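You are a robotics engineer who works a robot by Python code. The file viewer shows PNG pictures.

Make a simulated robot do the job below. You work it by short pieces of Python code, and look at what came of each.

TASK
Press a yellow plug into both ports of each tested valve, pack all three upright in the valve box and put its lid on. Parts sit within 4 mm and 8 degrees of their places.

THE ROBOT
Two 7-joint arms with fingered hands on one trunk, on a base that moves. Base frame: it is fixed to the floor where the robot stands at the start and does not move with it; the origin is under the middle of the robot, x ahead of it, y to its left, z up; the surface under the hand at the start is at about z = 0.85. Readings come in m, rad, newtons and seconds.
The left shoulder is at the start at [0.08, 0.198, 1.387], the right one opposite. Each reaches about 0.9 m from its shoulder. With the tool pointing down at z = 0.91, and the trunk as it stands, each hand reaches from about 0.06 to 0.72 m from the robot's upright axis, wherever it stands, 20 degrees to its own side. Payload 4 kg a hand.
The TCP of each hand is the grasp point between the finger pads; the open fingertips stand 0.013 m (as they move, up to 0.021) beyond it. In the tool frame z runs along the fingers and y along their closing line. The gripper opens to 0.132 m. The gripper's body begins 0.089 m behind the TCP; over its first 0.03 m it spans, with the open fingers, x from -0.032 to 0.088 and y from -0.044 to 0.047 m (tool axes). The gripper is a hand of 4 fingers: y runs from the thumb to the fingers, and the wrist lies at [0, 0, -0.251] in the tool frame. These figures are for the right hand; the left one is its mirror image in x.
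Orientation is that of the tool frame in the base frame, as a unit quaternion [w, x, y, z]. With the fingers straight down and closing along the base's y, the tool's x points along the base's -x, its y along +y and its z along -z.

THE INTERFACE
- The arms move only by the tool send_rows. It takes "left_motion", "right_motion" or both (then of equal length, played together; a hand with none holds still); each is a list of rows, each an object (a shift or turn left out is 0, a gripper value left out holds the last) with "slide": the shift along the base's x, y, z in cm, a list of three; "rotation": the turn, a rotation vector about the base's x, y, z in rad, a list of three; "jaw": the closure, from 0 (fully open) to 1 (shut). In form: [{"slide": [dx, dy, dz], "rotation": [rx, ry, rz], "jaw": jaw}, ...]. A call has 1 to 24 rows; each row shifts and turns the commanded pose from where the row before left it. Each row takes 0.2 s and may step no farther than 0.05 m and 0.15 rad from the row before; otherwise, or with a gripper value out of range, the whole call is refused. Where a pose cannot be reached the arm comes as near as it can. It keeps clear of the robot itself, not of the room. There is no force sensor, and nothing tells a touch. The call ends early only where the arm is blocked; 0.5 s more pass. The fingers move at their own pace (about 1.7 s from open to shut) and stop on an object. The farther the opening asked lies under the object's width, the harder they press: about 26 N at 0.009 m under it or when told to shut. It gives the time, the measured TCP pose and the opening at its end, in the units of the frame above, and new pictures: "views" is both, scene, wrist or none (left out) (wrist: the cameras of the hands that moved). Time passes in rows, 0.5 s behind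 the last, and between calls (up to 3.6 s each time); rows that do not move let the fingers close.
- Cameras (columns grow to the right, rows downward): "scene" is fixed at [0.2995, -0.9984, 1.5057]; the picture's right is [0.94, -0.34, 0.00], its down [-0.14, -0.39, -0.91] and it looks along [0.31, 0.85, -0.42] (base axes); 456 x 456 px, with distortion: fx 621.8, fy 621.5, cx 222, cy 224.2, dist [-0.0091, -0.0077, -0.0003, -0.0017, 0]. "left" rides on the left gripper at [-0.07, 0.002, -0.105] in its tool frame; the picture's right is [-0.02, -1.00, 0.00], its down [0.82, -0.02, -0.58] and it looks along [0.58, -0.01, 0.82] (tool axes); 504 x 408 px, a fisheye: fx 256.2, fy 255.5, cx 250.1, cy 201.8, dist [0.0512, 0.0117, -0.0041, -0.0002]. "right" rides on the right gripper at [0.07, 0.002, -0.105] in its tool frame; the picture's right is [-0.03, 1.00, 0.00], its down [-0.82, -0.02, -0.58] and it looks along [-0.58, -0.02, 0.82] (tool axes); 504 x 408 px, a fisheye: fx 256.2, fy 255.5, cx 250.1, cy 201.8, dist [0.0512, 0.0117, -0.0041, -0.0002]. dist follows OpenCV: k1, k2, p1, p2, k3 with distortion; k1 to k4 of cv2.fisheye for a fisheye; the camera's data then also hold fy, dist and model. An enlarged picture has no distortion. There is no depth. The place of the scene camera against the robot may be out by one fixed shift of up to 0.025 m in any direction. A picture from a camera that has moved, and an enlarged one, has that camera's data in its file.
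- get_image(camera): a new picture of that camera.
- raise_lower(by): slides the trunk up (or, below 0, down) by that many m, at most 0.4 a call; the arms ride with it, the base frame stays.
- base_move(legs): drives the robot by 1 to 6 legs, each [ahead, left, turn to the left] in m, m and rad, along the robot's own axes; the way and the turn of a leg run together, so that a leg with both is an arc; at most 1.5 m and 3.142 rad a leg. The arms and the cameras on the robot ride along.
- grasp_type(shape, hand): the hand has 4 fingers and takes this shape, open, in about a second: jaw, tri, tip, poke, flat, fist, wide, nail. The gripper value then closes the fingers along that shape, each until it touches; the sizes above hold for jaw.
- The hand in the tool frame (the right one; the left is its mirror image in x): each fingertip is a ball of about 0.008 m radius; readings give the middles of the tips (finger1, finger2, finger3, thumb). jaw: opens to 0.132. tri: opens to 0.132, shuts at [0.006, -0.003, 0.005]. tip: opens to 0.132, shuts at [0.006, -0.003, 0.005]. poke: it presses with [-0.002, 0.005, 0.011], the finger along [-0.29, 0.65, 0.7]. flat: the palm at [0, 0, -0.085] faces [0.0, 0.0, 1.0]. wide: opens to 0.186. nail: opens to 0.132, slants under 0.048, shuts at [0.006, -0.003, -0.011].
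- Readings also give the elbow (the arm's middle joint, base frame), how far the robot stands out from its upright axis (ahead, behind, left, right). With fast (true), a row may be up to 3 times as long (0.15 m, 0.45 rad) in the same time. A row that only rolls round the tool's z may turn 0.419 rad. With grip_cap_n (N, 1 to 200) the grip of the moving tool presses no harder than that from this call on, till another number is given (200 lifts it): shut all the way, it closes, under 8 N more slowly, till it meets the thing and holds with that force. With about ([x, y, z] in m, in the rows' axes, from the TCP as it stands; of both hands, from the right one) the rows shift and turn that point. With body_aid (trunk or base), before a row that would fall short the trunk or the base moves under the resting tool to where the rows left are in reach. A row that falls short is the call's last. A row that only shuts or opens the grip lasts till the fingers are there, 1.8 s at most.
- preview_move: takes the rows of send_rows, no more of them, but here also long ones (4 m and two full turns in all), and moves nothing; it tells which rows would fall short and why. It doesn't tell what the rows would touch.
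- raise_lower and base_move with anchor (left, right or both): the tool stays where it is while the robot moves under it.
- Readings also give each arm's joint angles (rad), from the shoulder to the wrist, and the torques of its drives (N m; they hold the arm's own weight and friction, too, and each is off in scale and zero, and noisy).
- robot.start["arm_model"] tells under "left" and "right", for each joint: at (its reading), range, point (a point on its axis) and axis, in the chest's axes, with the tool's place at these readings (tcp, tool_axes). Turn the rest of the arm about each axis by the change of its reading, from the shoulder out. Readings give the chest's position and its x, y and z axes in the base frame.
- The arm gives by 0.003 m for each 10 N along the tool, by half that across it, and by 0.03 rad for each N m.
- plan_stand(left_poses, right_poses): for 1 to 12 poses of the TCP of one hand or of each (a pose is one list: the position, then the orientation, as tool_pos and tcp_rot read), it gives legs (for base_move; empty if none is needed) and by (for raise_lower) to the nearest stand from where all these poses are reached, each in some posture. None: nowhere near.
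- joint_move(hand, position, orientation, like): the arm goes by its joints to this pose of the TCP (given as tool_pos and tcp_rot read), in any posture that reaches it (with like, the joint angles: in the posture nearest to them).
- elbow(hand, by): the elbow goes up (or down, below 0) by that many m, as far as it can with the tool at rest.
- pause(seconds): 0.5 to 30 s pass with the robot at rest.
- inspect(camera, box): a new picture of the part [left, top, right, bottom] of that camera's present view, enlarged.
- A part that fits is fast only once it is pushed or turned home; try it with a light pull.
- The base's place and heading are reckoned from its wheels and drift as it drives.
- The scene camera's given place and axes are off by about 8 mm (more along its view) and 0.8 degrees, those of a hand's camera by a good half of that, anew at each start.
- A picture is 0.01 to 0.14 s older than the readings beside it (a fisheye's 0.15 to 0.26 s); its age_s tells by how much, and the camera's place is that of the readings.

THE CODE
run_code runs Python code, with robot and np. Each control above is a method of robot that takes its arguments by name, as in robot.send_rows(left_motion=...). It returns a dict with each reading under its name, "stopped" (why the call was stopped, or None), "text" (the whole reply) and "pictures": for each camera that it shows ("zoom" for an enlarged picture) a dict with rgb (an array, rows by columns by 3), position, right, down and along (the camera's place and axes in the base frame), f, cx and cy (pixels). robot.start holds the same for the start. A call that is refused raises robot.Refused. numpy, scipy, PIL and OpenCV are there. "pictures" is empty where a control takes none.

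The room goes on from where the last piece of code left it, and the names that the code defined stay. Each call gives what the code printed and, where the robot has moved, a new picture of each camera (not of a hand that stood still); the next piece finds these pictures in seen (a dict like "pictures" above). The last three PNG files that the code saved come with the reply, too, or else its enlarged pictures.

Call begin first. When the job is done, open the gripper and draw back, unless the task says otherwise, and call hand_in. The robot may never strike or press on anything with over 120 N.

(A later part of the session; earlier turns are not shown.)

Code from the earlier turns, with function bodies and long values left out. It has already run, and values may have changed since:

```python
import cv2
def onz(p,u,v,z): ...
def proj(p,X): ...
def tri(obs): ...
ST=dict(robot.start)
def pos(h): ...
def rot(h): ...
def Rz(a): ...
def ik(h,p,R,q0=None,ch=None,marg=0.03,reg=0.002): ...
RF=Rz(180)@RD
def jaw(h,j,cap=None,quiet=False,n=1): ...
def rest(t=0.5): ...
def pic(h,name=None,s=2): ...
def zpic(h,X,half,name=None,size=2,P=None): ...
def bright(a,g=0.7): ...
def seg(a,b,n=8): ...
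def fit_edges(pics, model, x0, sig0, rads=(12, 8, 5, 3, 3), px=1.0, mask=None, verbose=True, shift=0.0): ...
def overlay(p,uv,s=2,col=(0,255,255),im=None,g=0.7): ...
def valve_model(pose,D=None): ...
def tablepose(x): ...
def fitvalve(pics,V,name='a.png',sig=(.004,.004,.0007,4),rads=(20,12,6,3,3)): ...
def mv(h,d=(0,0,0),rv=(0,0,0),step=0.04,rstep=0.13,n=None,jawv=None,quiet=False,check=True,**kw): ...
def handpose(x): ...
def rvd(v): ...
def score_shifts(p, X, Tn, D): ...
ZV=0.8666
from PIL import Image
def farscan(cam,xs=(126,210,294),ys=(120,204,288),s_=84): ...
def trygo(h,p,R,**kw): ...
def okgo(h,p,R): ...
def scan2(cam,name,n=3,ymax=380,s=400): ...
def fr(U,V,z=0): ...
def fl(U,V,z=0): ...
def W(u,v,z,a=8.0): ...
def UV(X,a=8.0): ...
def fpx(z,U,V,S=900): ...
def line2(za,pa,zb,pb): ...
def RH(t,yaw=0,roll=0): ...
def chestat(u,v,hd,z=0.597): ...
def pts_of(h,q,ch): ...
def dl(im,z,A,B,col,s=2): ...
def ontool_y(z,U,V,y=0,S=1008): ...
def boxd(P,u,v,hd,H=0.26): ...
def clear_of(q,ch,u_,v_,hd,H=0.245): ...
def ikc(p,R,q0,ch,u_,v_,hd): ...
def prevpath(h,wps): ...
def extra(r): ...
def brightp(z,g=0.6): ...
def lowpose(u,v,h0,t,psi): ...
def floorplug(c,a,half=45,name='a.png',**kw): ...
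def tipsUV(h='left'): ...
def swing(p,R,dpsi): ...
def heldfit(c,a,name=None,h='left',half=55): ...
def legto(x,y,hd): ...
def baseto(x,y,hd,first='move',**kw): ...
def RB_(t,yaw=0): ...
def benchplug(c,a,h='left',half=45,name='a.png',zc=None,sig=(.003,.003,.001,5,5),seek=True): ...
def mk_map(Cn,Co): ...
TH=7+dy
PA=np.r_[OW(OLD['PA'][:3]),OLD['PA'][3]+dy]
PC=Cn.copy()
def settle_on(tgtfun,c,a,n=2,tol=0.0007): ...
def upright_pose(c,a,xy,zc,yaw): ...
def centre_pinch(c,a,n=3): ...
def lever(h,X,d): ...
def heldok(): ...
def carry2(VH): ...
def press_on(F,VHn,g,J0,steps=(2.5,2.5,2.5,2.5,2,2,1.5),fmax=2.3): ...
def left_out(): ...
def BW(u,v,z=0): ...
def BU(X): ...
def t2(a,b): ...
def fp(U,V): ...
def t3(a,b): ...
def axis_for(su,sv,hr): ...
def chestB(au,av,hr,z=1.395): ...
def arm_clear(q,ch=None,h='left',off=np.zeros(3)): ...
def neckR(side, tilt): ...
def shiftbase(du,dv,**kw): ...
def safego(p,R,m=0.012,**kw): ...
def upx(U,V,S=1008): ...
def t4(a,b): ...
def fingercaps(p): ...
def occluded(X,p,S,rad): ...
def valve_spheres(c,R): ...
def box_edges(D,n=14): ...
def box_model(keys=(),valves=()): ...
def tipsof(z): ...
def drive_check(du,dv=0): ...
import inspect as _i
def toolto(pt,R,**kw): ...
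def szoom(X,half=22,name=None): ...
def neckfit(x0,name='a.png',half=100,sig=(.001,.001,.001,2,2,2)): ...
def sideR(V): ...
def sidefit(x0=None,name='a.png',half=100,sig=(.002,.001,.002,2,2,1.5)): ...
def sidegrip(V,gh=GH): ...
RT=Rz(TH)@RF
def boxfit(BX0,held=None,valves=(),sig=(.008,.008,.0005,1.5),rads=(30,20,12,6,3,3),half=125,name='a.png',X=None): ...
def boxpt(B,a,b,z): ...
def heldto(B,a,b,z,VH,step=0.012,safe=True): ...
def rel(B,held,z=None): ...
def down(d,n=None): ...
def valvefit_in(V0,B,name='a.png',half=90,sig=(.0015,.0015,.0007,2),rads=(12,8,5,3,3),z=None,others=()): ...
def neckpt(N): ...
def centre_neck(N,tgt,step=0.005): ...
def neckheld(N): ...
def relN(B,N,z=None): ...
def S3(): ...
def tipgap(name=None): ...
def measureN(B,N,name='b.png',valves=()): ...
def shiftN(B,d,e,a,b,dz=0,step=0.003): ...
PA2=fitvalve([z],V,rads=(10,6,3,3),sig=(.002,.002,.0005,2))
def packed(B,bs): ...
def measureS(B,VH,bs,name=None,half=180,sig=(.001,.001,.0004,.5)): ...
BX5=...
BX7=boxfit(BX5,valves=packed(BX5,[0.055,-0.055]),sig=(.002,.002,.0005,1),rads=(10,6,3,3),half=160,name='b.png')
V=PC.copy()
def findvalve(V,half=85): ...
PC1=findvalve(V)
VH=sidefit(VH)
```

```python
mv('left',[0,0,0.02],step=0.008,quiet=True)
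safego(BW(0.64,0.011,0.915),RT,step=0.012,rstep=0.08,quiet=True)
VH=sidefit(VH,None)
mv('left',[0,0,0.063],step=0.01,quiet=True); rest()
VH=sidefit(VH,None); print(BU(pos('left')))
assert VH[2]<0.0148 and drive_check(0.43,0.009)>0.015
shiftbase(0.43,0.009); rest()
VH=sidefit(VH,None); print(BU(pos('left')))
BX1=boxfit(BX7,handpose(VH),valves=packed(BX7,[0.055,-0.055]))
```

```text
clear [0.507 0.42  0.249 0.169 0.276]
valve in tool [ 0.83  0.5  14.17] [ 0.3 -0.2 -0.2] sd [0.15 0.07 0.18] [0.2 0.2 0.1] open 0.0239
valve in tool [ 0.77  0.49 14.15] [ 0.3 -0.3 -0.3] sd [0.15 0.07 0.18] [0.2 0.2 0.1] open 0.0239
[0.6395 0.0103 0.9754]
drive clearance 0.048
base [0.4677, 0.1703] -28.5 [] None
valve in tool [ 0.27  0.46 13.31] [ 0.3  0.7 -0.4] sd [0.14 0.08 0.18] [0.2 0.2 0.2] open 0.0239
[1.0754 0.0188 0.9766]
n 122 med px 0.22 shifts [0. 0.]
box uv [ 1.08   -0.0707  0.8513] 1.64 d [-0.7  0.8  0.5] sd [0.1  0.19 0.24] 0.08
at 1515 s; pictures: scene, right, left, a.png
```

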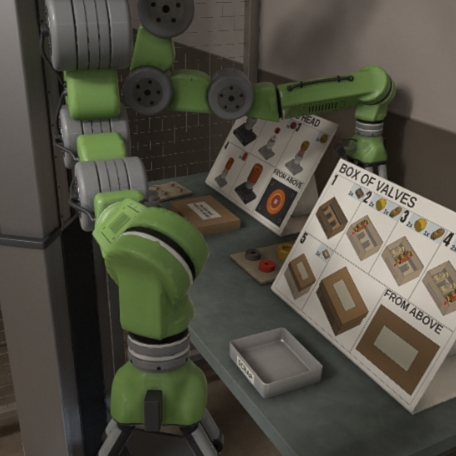

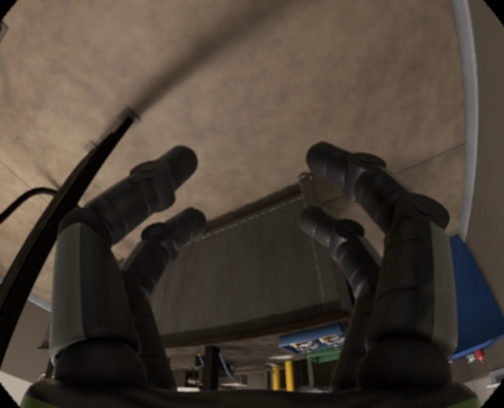

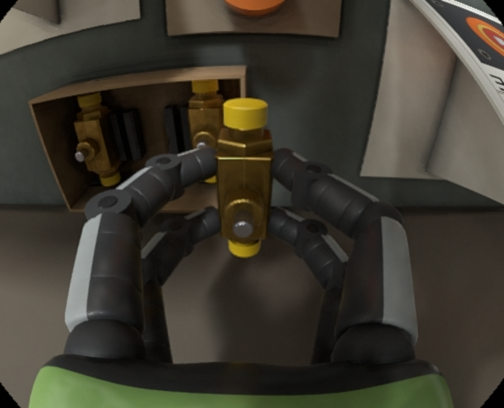

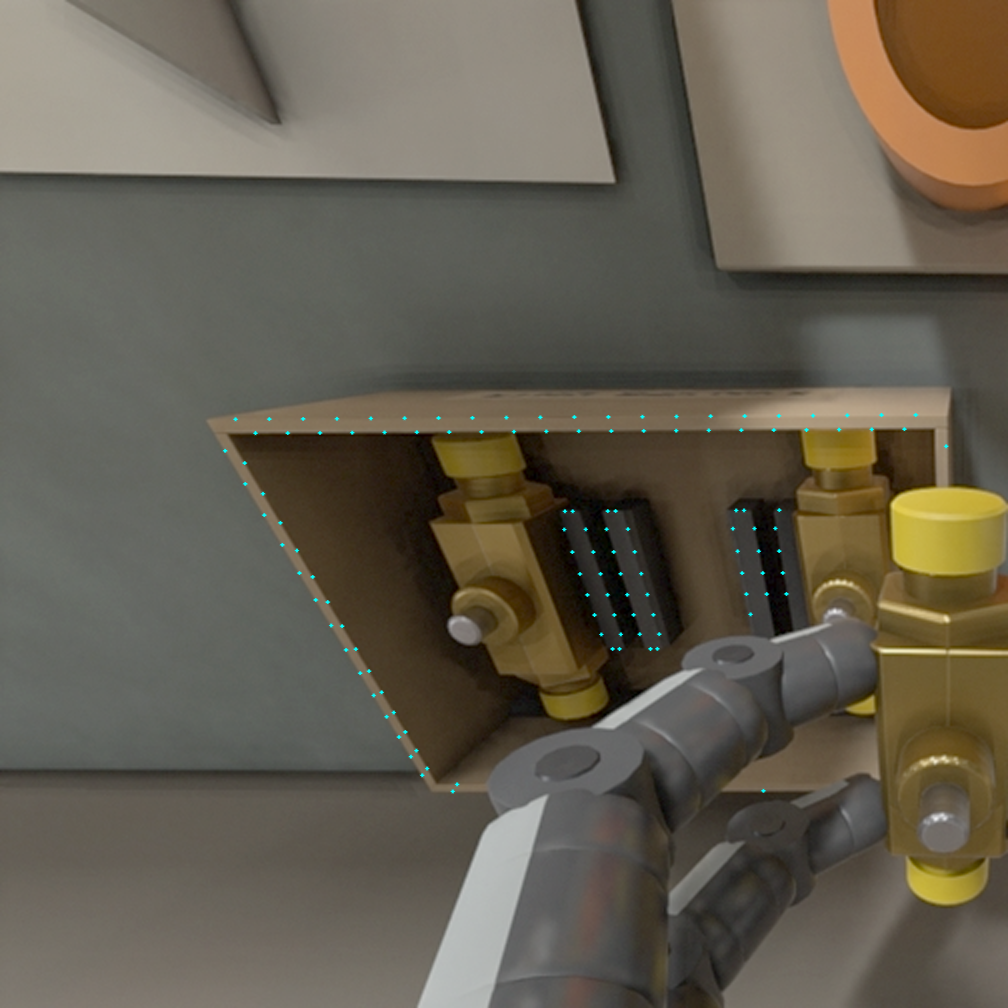

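```python
bs=[0.055,-0.055]
heldto(BX1,0,0,0.948,VH)
BX2,VH,d,e=measureS(BX1,VH,bs,sig=(.002,.002,.0007,1),half=160)
assert abs(d[0])<0.003 and abs(d[1])<0.003
heldto(BX2,0,0,0.912,VH,step=0.008)
BX3,VH,d,e=measureS(BX2,VH,bs)
assert abs(d[0])<0.002 and abs(d[1])<0.002
mv('left',Rz(BX3[3])@[-d[0]*0.7,-d[1]*0.7,-(d[2]-0.039)],step=0.005,quiet=True); rest()
BX4,VH,d,e=measureS(BX3,VH,bs,name='a.png')
```

```text
valve in tool [ 0.05  0.77 13.11] [-0.2  0.5  0.1] sd [0.15 0.09 0.18] [0.2 0.2 0.2] open 0.0239
n 96 med px 0.18 shifts [0. 0.]
box uv [ 1.0794 -0.0707  0.8511] 1.69 d [-0.5 -0.1 -0.2] sd [0.08 0.09 0.17] 0.09
valve in box [ 0.74 -1.96 95.48] z 0.9466 ang [-0.62  0.38 -0.54] J [ 0.09  0.04  1.31  0.31  0.7  -2.04 -0.29] tq [11.13, 16.56, 9.72]
37.4 [0.168 0.096 0.045 0.039 0.051]
valve in tool [ 0.12  0.67 13.16] [-0.1  0.5  0.1] sd [0.15 0.07 0.18] [0.2 0.2 0.2] open 0.0239
n 92 med px 0.2 shifts [0. 0.]
box uv [ 1.0795 -0.0699  0.8512] 1.56 d [-0.1  0.8  0.1] sd [0.08 0.11 0.13] 0.09
valve in box [ 0.22  0.52 60.57] z 0.9117 ang [ 0.01 -0.17 -0.02] J [ 0.08  0.04  1.22  0.33  0.63 -1.94 -0.33] tq [11.18, 15.96, 9.57]
36.7 [0.162 0.088 0.048 0.042 0.068]
valve in tool [-0.01  0.64 13.04] [-0.   0.4 -0. ] sd [0.15 0.07 0.18] [0.2 0.2 0.1] open 0.0239
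n 97 med px 0.17 shifts [0. 0.]
box uv [ 1.0789 -0.0695  0.8512] 1.6 d [-0.6  0.3 -0. ] sd [0.07 0.1  0.1 ] 0.07
valve in box [-0.22  0.16 39.86] z 0.891 ang [ 0.13 -0.08  0.1 ] J [ 0.08  0.05  1.16  0.33  0.6  -1.88 -0.36] tq [11.36, 15.89, 9.5]
36.8 [0.158 0.084 0.048 0.042 0.077]
at 1522 s; pictures: scene, left, a.png
```

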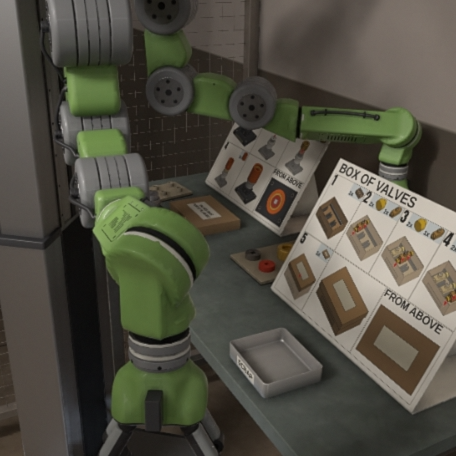

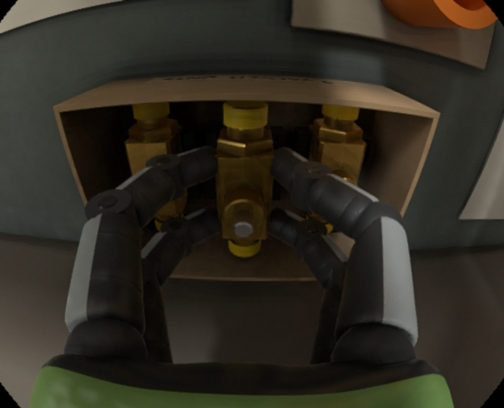

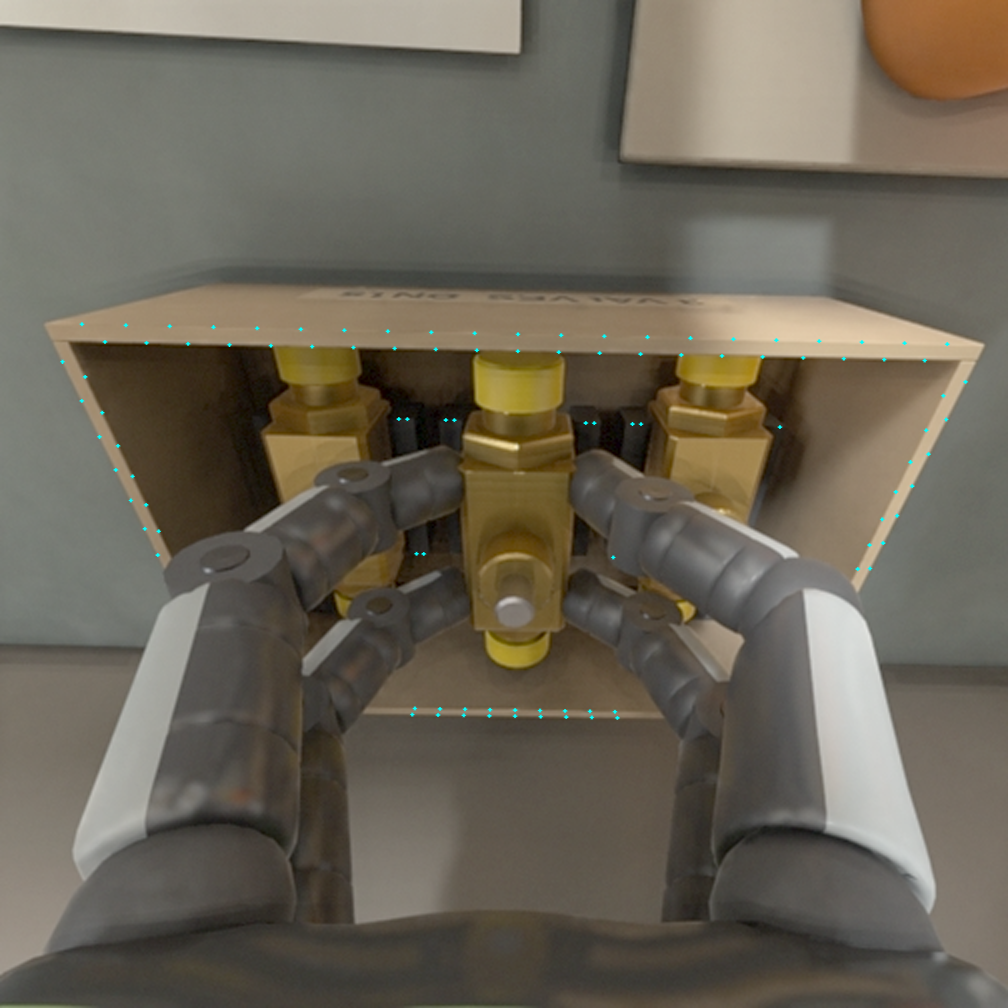

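```python
s0=S3(); zc=d[2]
for dz in [0.004,0.004,0.004,0.004,0.002,0.0015,0.0015,0.0015,0.0015]:
    mv('left',[0,0,-dz],step=0.002,quiet=True); rest(); s=S3(); zc-=dz; print(round(zc,4),s, round(pic('left')['TP'][2],4))
    if s<s0-3.0: break
BX4,VH,d,e=measureS(BX4,VH,bs,name='a.png')
```

```text
0.0359 36.5 0.8997
0.0319 36.8 0.8951
0.0279 36.6 0.8919
0.0239 36.3 0.8877
0.0219 36.7 0.8862
0.0204 36.8 0.8854
0.0189 36.1 0.8832
0.0174 33.9 0.883
0.0159 30.6 0.8828
valve in tool [-0.13  0.71 12.6 ] [ 0.   0.5 -0.1] sd [0.15 0.07 0.18] [0.2 0.2 0.1] open 0.0243
n 72 med px 0.27 shifts [0. 0.]
box uv [ 1.0788 -0.068   0.8512] 1.56 d [-0.4  1.4  0. ] sd [0.07 0.13 0.1 ] 0.08
valve in box [-0.01 -3.42 19.03] z 0.8702 ang [ 0.03 -0.23  0.16] J [ 0.08  0.08  1.09  0.33  0.57 -1.81 -0.39] tq [9.17, 13.82, 7.59]
30.6 [0.152 0.079 0.048 0.042 0.088]
at 1532 s; pictures: scene, left, a.png
```

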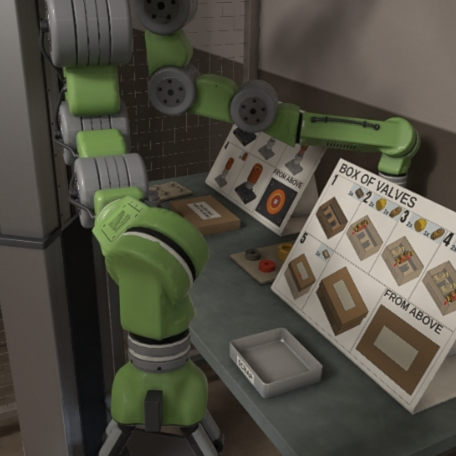

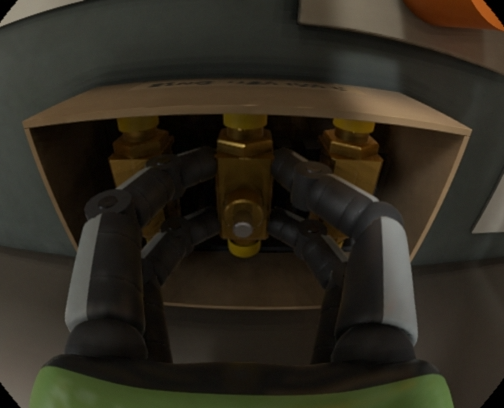

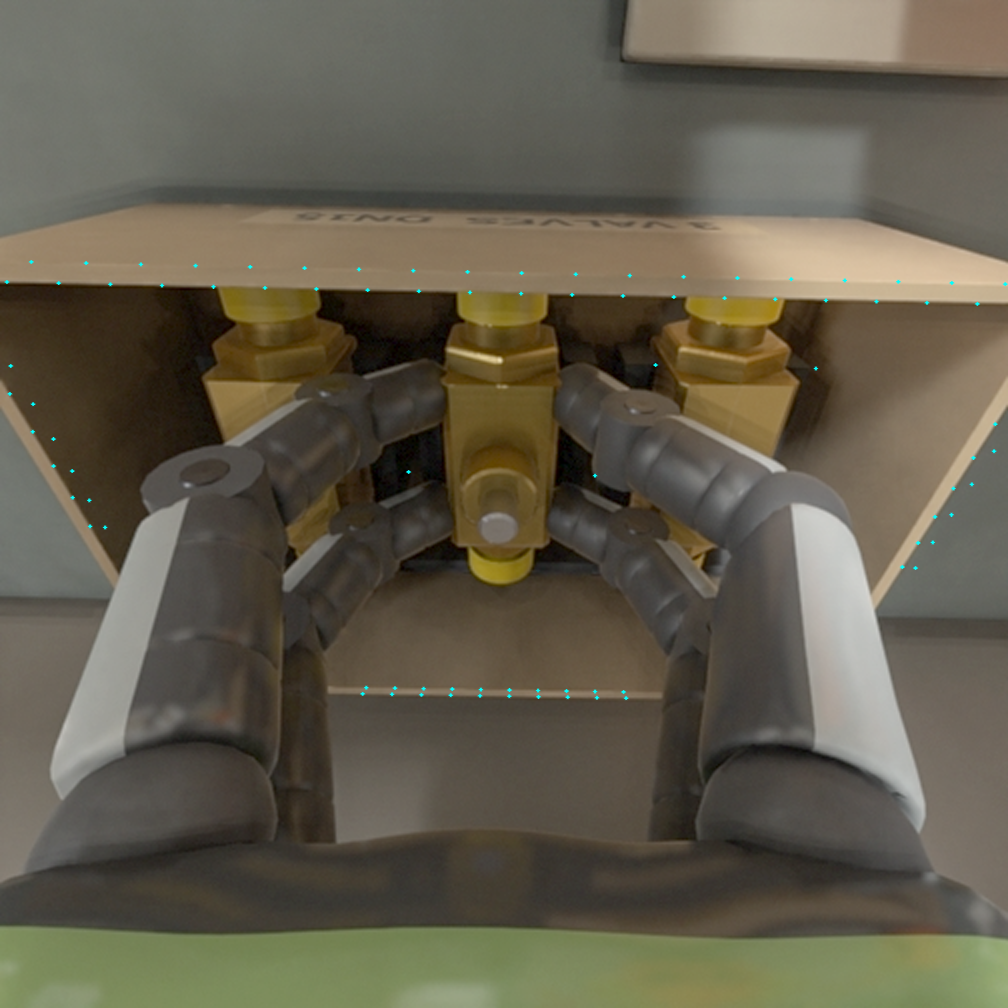

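```python
mv('left',[0,0,0.0005],quiet=True)
jaw('left',0.78,n=2); rest(); print(S3(),ST['left_fingertips'])
mv('left',[0,0,0.008],step=0.002,quiet=True); print(S3())
mv('left',[0,0,0.02],step=0.005,quiet=True); mv('left',[0,0,0.05],step=0.012,quiet=True); jaw('left',0.35,quiet=True); rest()
bs=[0.055,0,-0.055]
BX5=boxfit(BX3,valves=packed(BX3,bs),sig=(.002,.002,.0005,1),rads=(10,6,3,3),half=150,name='b.png')
VV=[valvefit_in(np.r_[boxpt(BX5,0,b,BX5[2]+0.019),BX5[3]],BX5,half=70,name=('a.png' if b==0 else None)) for b in bs]
```

```text
jaw 0.78 0.0294 [[-0.0177, 0.0226, 0.005], [0.018, 0.0215, 0.0053], [0.0183, -0.0199, 0.0054], [-0.0182, -0.0213, 0.0038]]
27.8 [[-0.0177, 0.0226, 0.005], [0.018, 0.0215, 0.0053], [0.0183, -0.0199, 0.0054], [-0.0182, -0.0213, 0.0038]]
32.0
n 136 med px 0.22 shifts [0. 0.]
box uv [ 1.0789 -0.071   0.8512] 1.56 d [-0.5 -1.2  0. ] sd [0.07 0.09 0.15] 0.08
valve in box [-1.26 54.58 19.22] yaw 0.66 sd [0.08 0.09 0.24] neck in tool [ -0.74 -54.35  63.94]
valve in box [-0.26 -0.23 19.83] yaw 0.23 sd [0.11 0.04 0.25] neck in tool [ 0.14  0.46 63.21]
valve in box [  0.7  -55.51  18.99] yaw -0.57 sd [0.11 0.06 0.25] neck in tool [ 0.98 55.75 63.94]
at 1540 s; pictures: scene, left, b.png, a.png
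```

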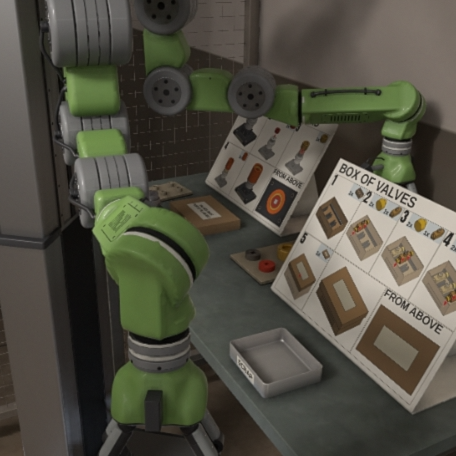

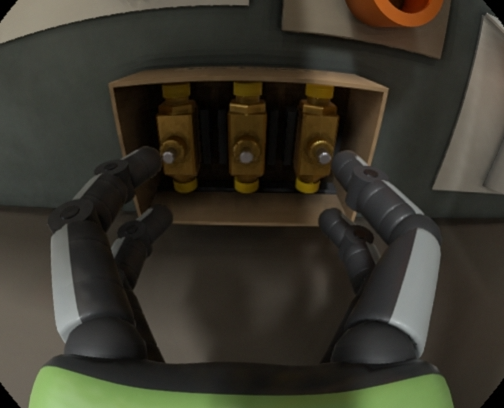

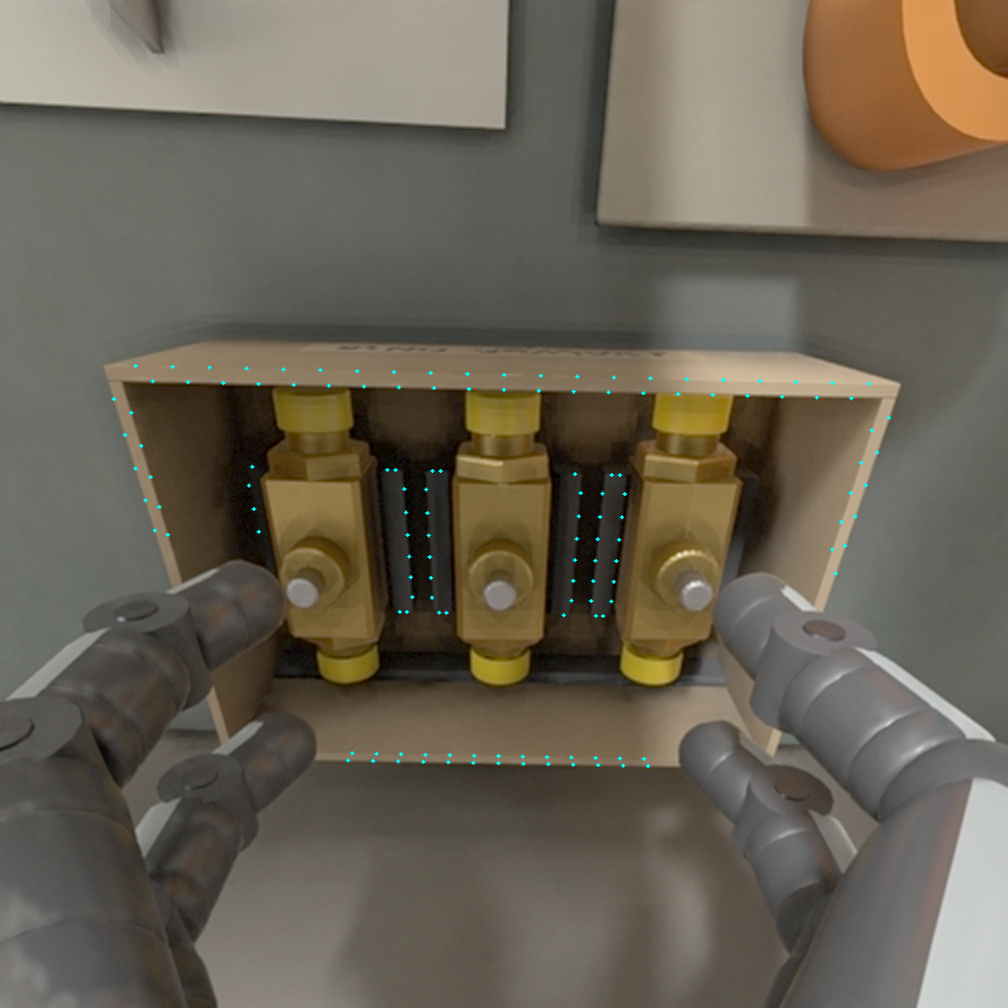

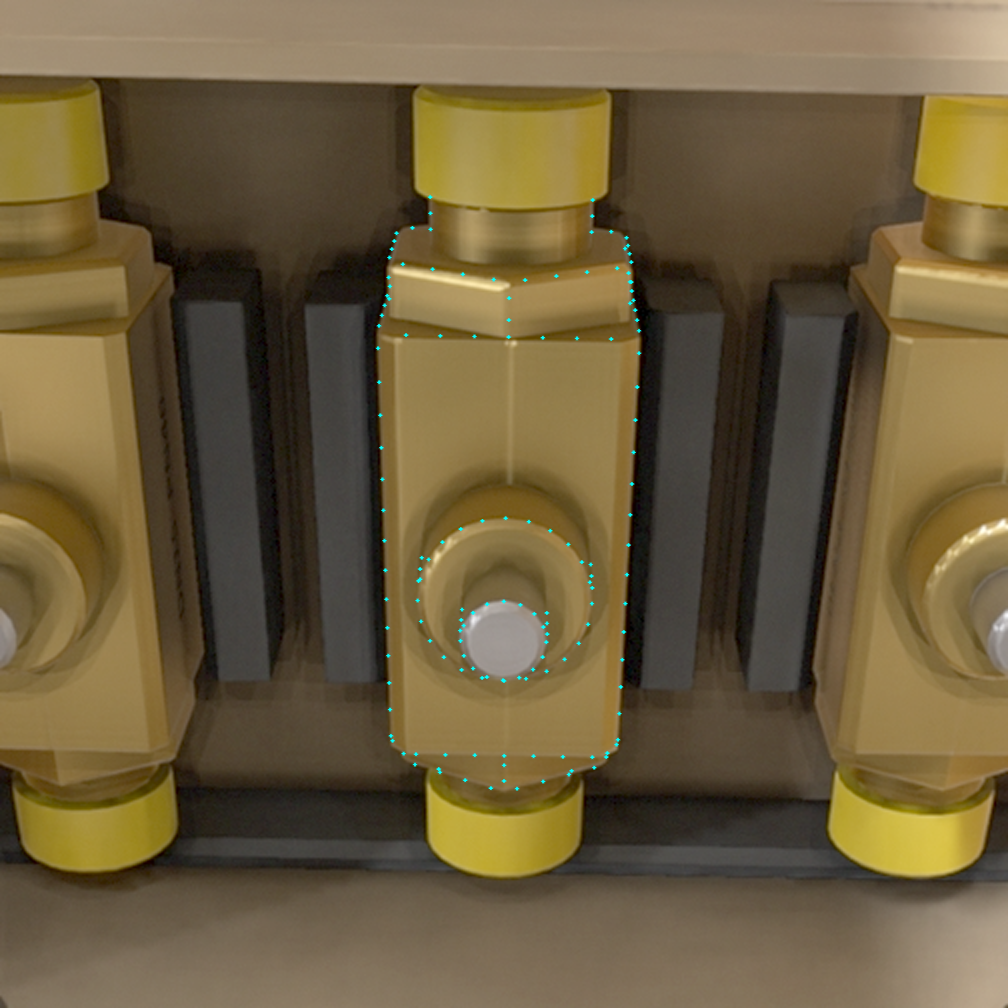

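```python
jaw('left',0.6,quiet=True)
Rn=Rz(BX5[3]-90)@RF
safego(boxpt(BX5,0,-0.045,0.985),Rn,step=0.02,rstep=0.12); rest()
BX6=boxfit(BX5,valves=packed(BX5,bs),sig=(.002,.002,.0005,1),rads=(10,6,3,3),half=150,name=None)
z=boxfit.z; Image.fromarray(cv2.resize(z['rgb'],None,fx=2,fy=2,interpolation=cv2.INTER_CUBIC)).save('b.png')
zw=brightp(zpic('left',boxpt(BX6,0.07,-0.0,0.86),130),0.5)
pts=np.array([boxpt(BX6,a,b,0.851) for a in (0.08,0.09,0.10) for b in np.arange(-0.12,0.09,0.02)])
Image.fromarray(overlay(zw,proj(zw,pts),g=1)).save('a.png')
print(robot.start['arm_model']['left'])
```

```text
left pos [1.0849 0.0656 0.9862] open 0.0512 J [ 0.    0.19  1.11  0.45  0.76 -2.18 -1.68] perr [ 0.6 -0.2  1.2] rerr [ 0.41 -0.04  0.44]
  clear [0.139 0.07  0.048 0.041 0.075]
n 131 med px 0.13 shifts [0. 0.]
box uv [ 1.0797 -0.0694  0.8511] 1.61 d [ 0.6  1.6 -0.1] sd [0.08 0.08 0.16] 0.1
{'at': [0.56147, -0.26267, 1.25175, 0.95086, 0.99833, -2.51781, 2.00695], 'range': [[-1.8675, 1.8675], [-1.15192, 2.16421], [-0.45379, 1.65806], [0.03491, 2.56563], [-2.86234, 2.86234], [-2.86234, 2.86234], [-3.00197, 3.00197]], 'point': [[0.0758, 0.196, 0.1006], [0.0761, 0.1961, 0.0006], [0.0397, 0.1731, -0.1618], [0.1754, 0.2584, -0.2235], [0.2635, 0.3138, -0.2215], [0.427, 0.4167, -0.1461], [0.4274, 0.4169, -0.2161]], 'axis': [[-0.0028, -0.001, 1.0], [0.5325, -0.8465, 0.0006], [0.5325, -0.8465, 0.0006], [0.5325, -0.8465, 0.0006], [-0.7884, -0.4962, -0.3635], [-0.3688, -0.7858, 0.4965], [-0.005, -0.0023, 1.0]], 'slides': [False, False, False, False, False, False, False], 'tcp': [0.4283, 0.4173, -0.3975], 'tool_axes': [[-1.0, 0.0006, -0.005], [0.0005, 1.0, 0.0023], [0.005, 0.0023, -1.0]]}
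at 1545 s; pictures: scene, left, b.png, a.png
```

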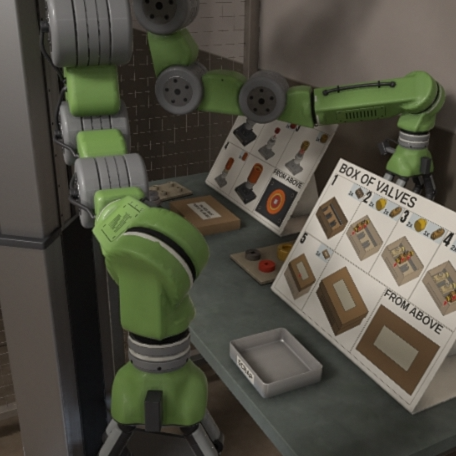

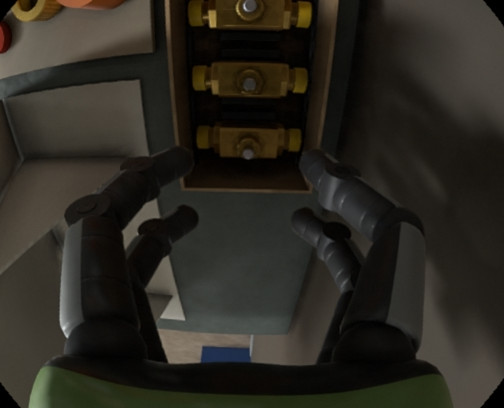

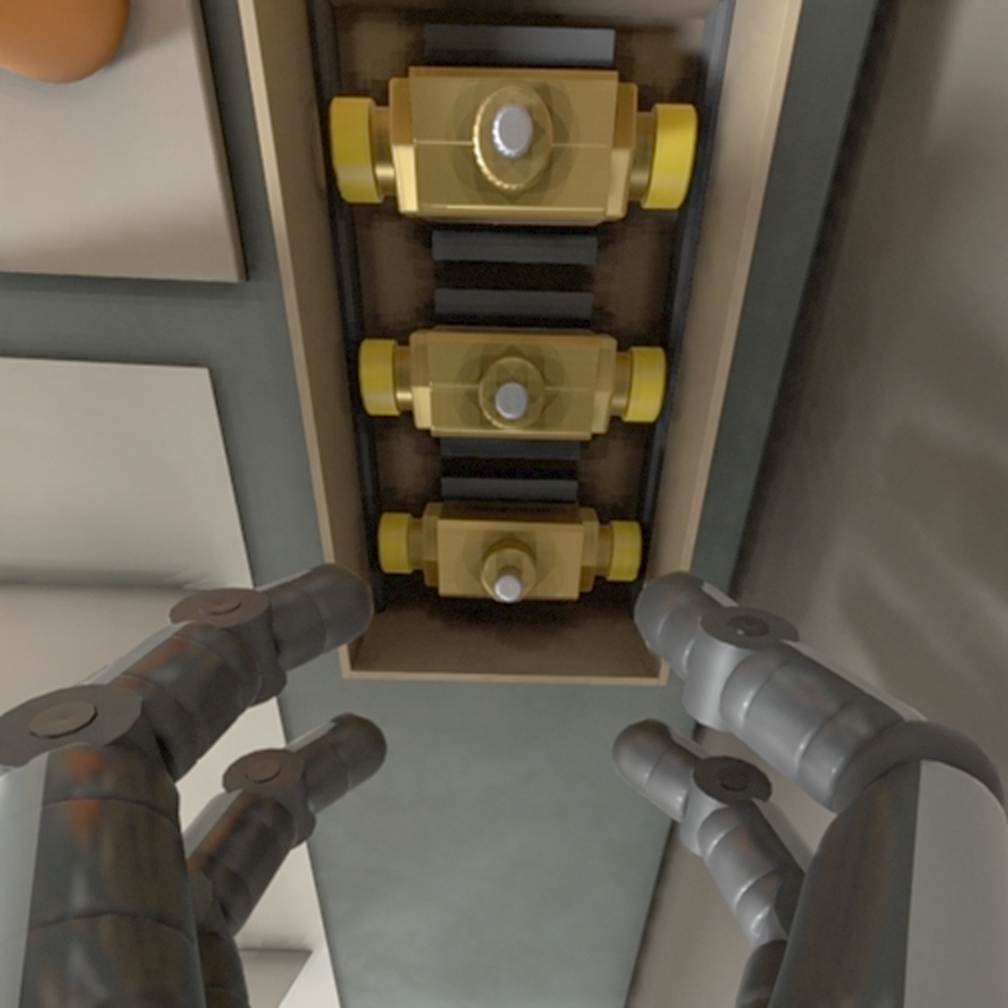

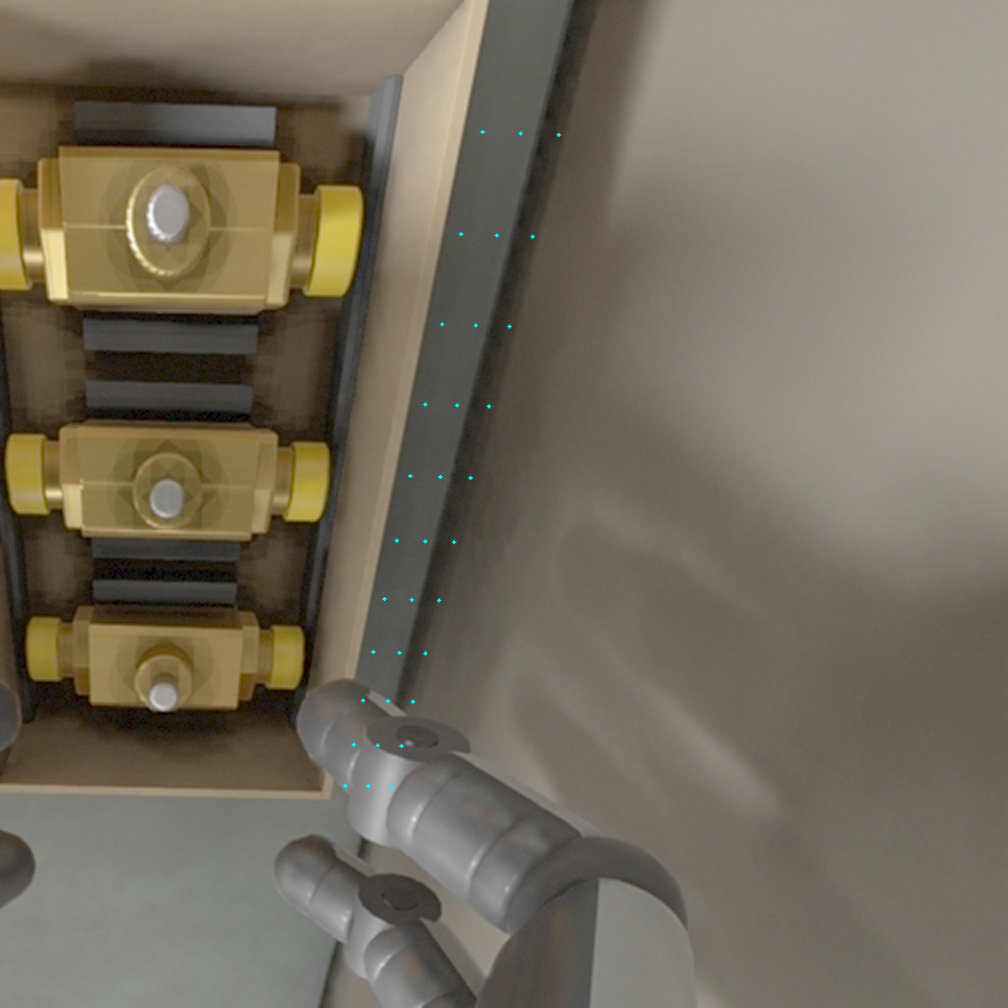

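```python
jaw('left',0.72,quiet=True)
safego(BW(1.078,-0.05,0.985),rot('left'),step=0.03,quiet=True)
safego(BW(1.075,-0.03,0.98),RT,step=0.03,rstep=0.13,quiet=True)
safego(BW(1.07,0.025,0.98),RT,step=0.03,quiet=True)
assert drive_check(-0.28)>0.015
shiftbase(-0.28,0); print(BU(pos('left')))
q0=np.array(ST['left_joint angles'])
Rl=Rz(TH-90)@RF
for nm,p,R in [('over',BW(0.80,0.25,1.0),Rz(TH-45)@RF),('look',BW(0.81,0.27,1.0),Rl),('hover',BW(0.812,0.375,0.93),Rl),('grip',BW(0.812,0.375,0.872),Rl)]:
    q,e=ik('left',p,R,q0); q0=q; print(nm,np.round(q,2),round(e,5),arm_clear(q))
```

```text
clear [0.173 0.106 0.051 0.044 0.069]
  clear [0.196 0.128 0.055 0.049 0.058]
  clear [0.216 0.153 0.06  0.044 0.1  ]
drive clearance 0.044
base [0.1925, 0.1245] -28.3 [] None
[0.7853 0.0293 0.983 ]
over [ 0.78 -0.3   1.43  0.78  0.96 -2.47 -1.52] 0.0 [0.43  0.385 0.273 0.184 0.278]
look [ 0.83 -0.18  1.24  0.91  1.06 -2.59 -2.25] 0.0 [0.417 0.375 0.264 0.176 0.22 ]
hover [ 1.05  0.01  0.91  0.91  0.84 -2.31 -2.69] 0.0 [0.422 0.349 0.226 0.138 0.183]
grip [ 1.05  0.05  0.75  0.9   0.71 -2.09 -2.82] 0.0 [0.415 0.337 0.197 0.109 0.153]
at 1554 s; pictures: scene, right, left
```

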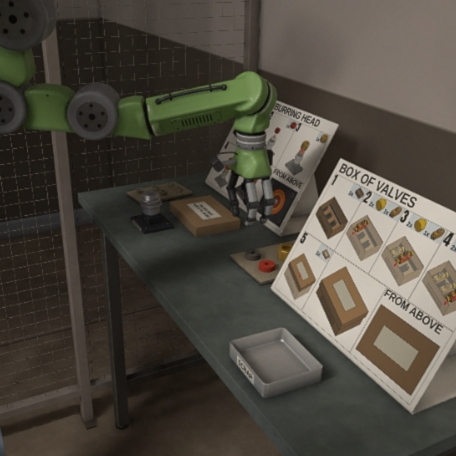

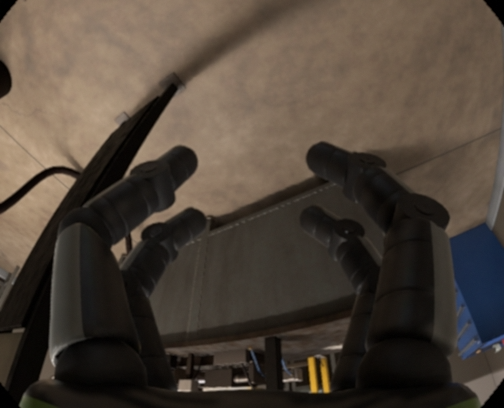

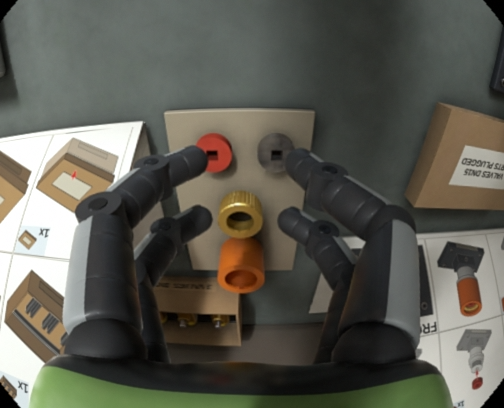

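```python
jaw('left',0.0,quiet=True)
LC=BW(0.812,0.315,0.872); LP=[]
for p,R in [(BW(0.79,0.22,0.99),RT),(BW(0.80,0.29,0.995),Rz(TH-45)@RF),(BW(0.805,0.33,0.97),Rl),(BW(0.805,0.385,0.95),Rl)]:
    safego(p,R,step=0.03,rstep=0.12,quiet=True); rest(); LP.append(tipsof(zpic('left',LC,150)))
Image.fromarray(np.vstack([np.hstack([bright(z['rgb'],0.75) for z in LP[:2]]),np.hstack([bright(z['rgb'],0.75) for z in LP[2:]])])).save('a.png')
szoom(pos('left')+[0,0,0.02],50,'b.png'); print(ST['left_fingertips'],ST['left_joint angles'])
```

```text
clear [0.442 0.388 0.282 0.192 0.306]
  clear [0.432 0.388 0.271 0.182 0.276]
  clear [0.424 0.37  0.257 0.168 0.213]
  clear [0.43  0.36  0.244 0.156 0.2  ]
[[-0.0182, 0.0751, 0.0048], [0.0174, 0.0736, 0.0057], [0.0177, -0.0738, 0.0046], [-0.0173, -0.0739, 0.0054]] [1.082, -0.038, 0.977, 0.92, 0.895, -2.372, -2.681]
at 1564 s; pictures: scene, left, a.png, b.png
```

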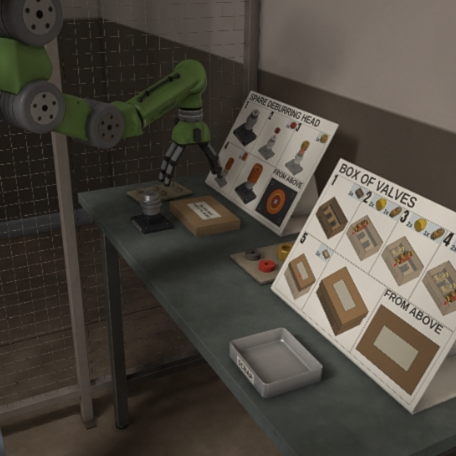

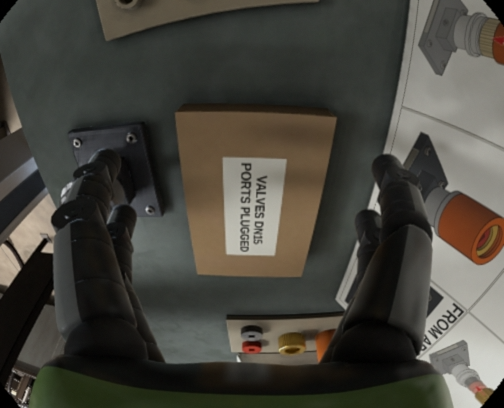

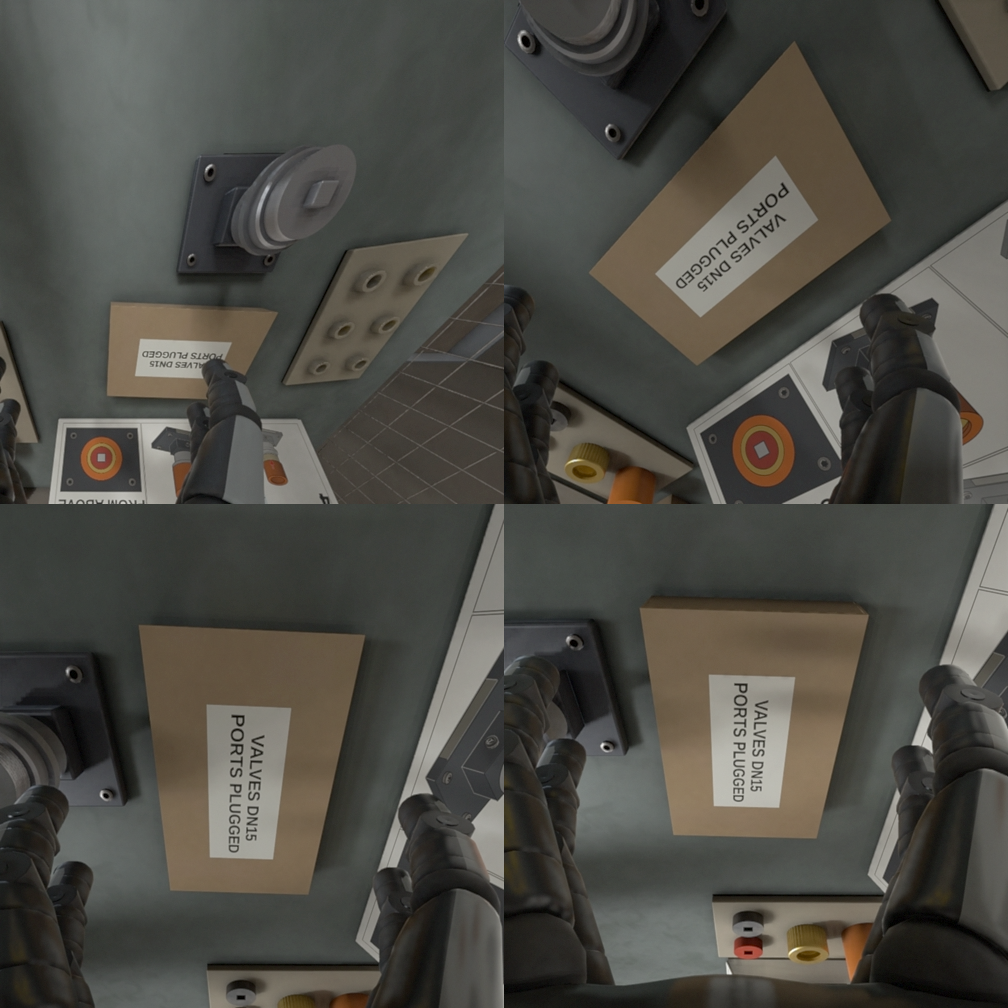

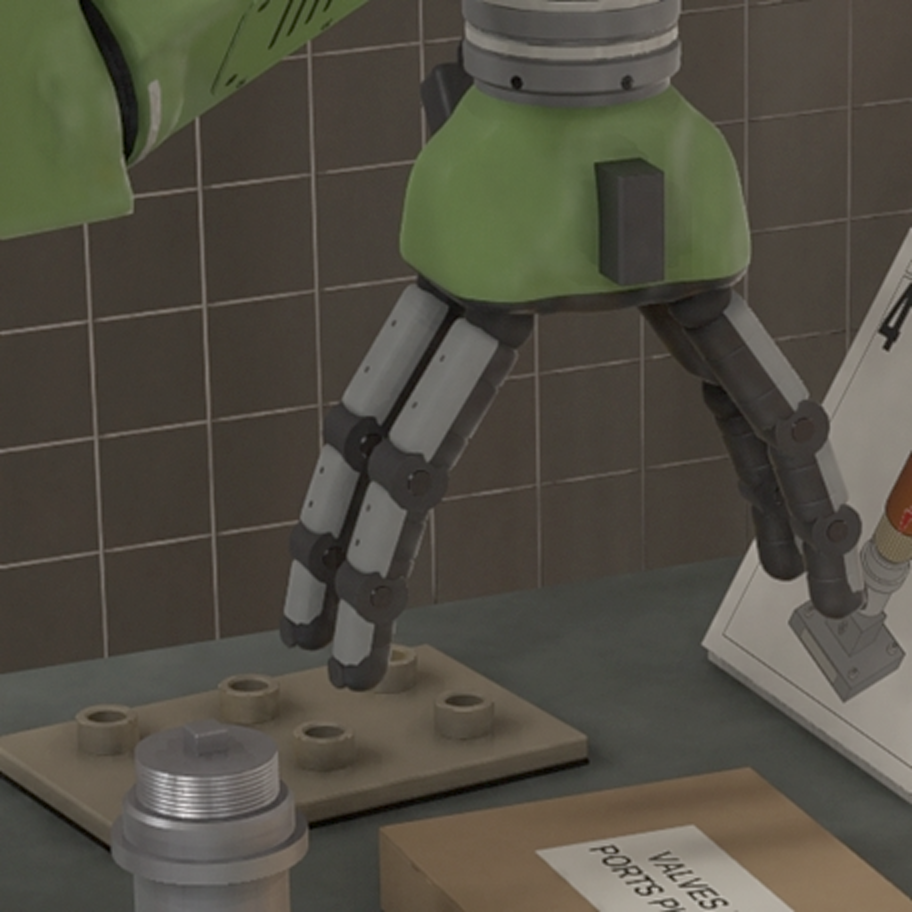

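```python
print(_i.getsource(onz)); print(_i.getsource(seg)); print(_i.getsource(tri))
cs=[[(590,273),(794,42),(891,219),(696,365)],[(170,891),(139,625),(365,635),(308,895)],[(673,835),(640,608),(868,615),(817,838)]]
offs=[(504,0),(0,504),(504,504)]
for k in range(4):
    uv=[np.array(cs[j][k])-offs[j] for j in range(3)]
    print([np.round(BU(onz(LP[j+1],uv[j],0.8756)),4) for j in range(3)])
```

```text
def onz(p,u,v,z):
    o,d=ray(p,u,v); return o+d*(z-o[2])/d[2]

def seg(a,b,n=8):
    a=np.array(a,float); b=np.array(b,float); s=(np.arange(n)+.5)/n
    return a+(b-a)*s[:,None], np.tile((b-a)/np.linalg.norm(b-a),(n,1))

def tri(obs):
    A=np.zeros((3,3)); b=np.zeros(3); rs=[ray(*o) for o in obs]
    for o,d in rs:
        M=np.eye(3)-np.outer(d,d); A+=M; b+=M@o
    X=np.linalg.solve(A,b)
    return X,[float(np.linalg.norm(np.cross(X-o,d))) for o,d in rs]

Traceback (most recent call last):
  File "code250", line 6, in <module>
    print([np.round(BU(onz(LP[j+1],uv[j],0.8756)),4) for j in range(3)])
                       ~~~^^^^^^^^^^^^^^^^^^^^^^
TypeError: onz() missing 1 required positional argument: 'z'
at 1564 s; pictures: none, as the robot has not moved
```

```python
CN=[]
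for k in range(4):
    uv=[np.array(cs[j][k])-offs[j] for j in range(3)]
    X,e=tri([(LP[j+1],*uv[j]) for j in range(3)]); CN.append(X); print(BU(X),np.round(np.array(e)*1000,1))
CN=np.array(CN); c0=CN.mean(0); dv_=(CN[1]+CN[2]-CN[0]-CN[3])/2; yaw0=np.degrees(np.arctan2(dv_[1],dv_[0]))-90
print(c0,yaw0,np.linalg.norm(dv_),np.linalg.norm((CN[2]+CN[3]-CN[0]-CN[1])/2))
def lid_edges(hu,hv,H,cam):
    # origin: middle of the top face; returns points, tangents, visibility
    E=[];vis=[]
    for s_ in (1,-1):
        for a,b,nrm,off in (([-hu+2,s_*hv,0],[hu-2,s_*hv,0],1,hv),([s_*hu,-hv+2,0],[s_*hu,hv-2,0],0,hu)):
            n=16 if nrm else 24; face=s_*cam[nrm]>off+4
            E.append(seg(a,b,n)); vis.append(np.ones(n,bool))
            E.append(seg(np.array(a)-[0,0,H],np.array(b)-[0,0,H],n)); vis.append(np.full(n,face))
        for t_ in (1,-1):
            E.append(seg([s_*hu,t_*hv,-2],[s_*hu,t_*hv,-H+2],4)); vis.append(np.full(4,(s_*cam[0]>hu+4) or (t_*cam[1]>hv+4)))
    return np.vstack([e[0] for e in E]),np.vstack([e[1] for e in E]),np.concatenate(vis)
def lid_model(pose,dims):
    def m(x,p,w):
        c,R=pose(x); cam=R.T@(p['position']-c)*1000; X,T,vis=lid_edges(*dims(x),cam); Xw=c+X@R.T/1000
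        if w: vis=vis&~occluded(Xw,p,fingercaps(p),0.013)
        return Xw,T@R.T,vis
    return m
m=lid_model(tablepose,lambda x:x[4:7])
LX,sd=fit_edges([brightp(z,0.75) for z in LP],m,np.r_[c0,yaw0,59,91,24],[.002,.002,.002,1,2,2,3],rads=(6,4,3,3),shift=1.0)
print(LX,BU(LX[:3]),LX[3]-TH,sd)
ims=[]
for z,sh in zip(LP,fit_edges.shifts):
    X,_,vis=m(LX,z,True); ims.append(overlay(z,proj(z,X[vis])+sh))
Image.fromarray(ims[3]).save('a.png'); Image.fromarray(ims[0]).save('b.png')
```

```text
[0.7488 0.2253 0.876 ] [0.4 1.1 0.7]
[0.7514 0.4087 0.8734] [0.6 0.8 0.3]
[0.8711 0.4071 0.8745] [1.3 1.3 0.1]
[0.8691 0.2206 0.8727] [1.2 1.1 0.2]
[0.7462 0.4461 0.8742] 8.915473834393822 0.18495247661502298 0.1200435735387345
n 355 med px 0.14 shifts [ 0.6  0.1  0.4 -0.7  1.9  0.2  0.3 -0.4]
[ 0.7454  0.4458  0.8742  8.6133 60.3167 92.6362 20.2036] [0.8093 0.3153 0.8742] -0.986696349963891 [0.0003 0.0004 0.0007 0.0576 0.1887 0.2947 0.656 ]
at 1564 s; pictures: a.png, b.png
```

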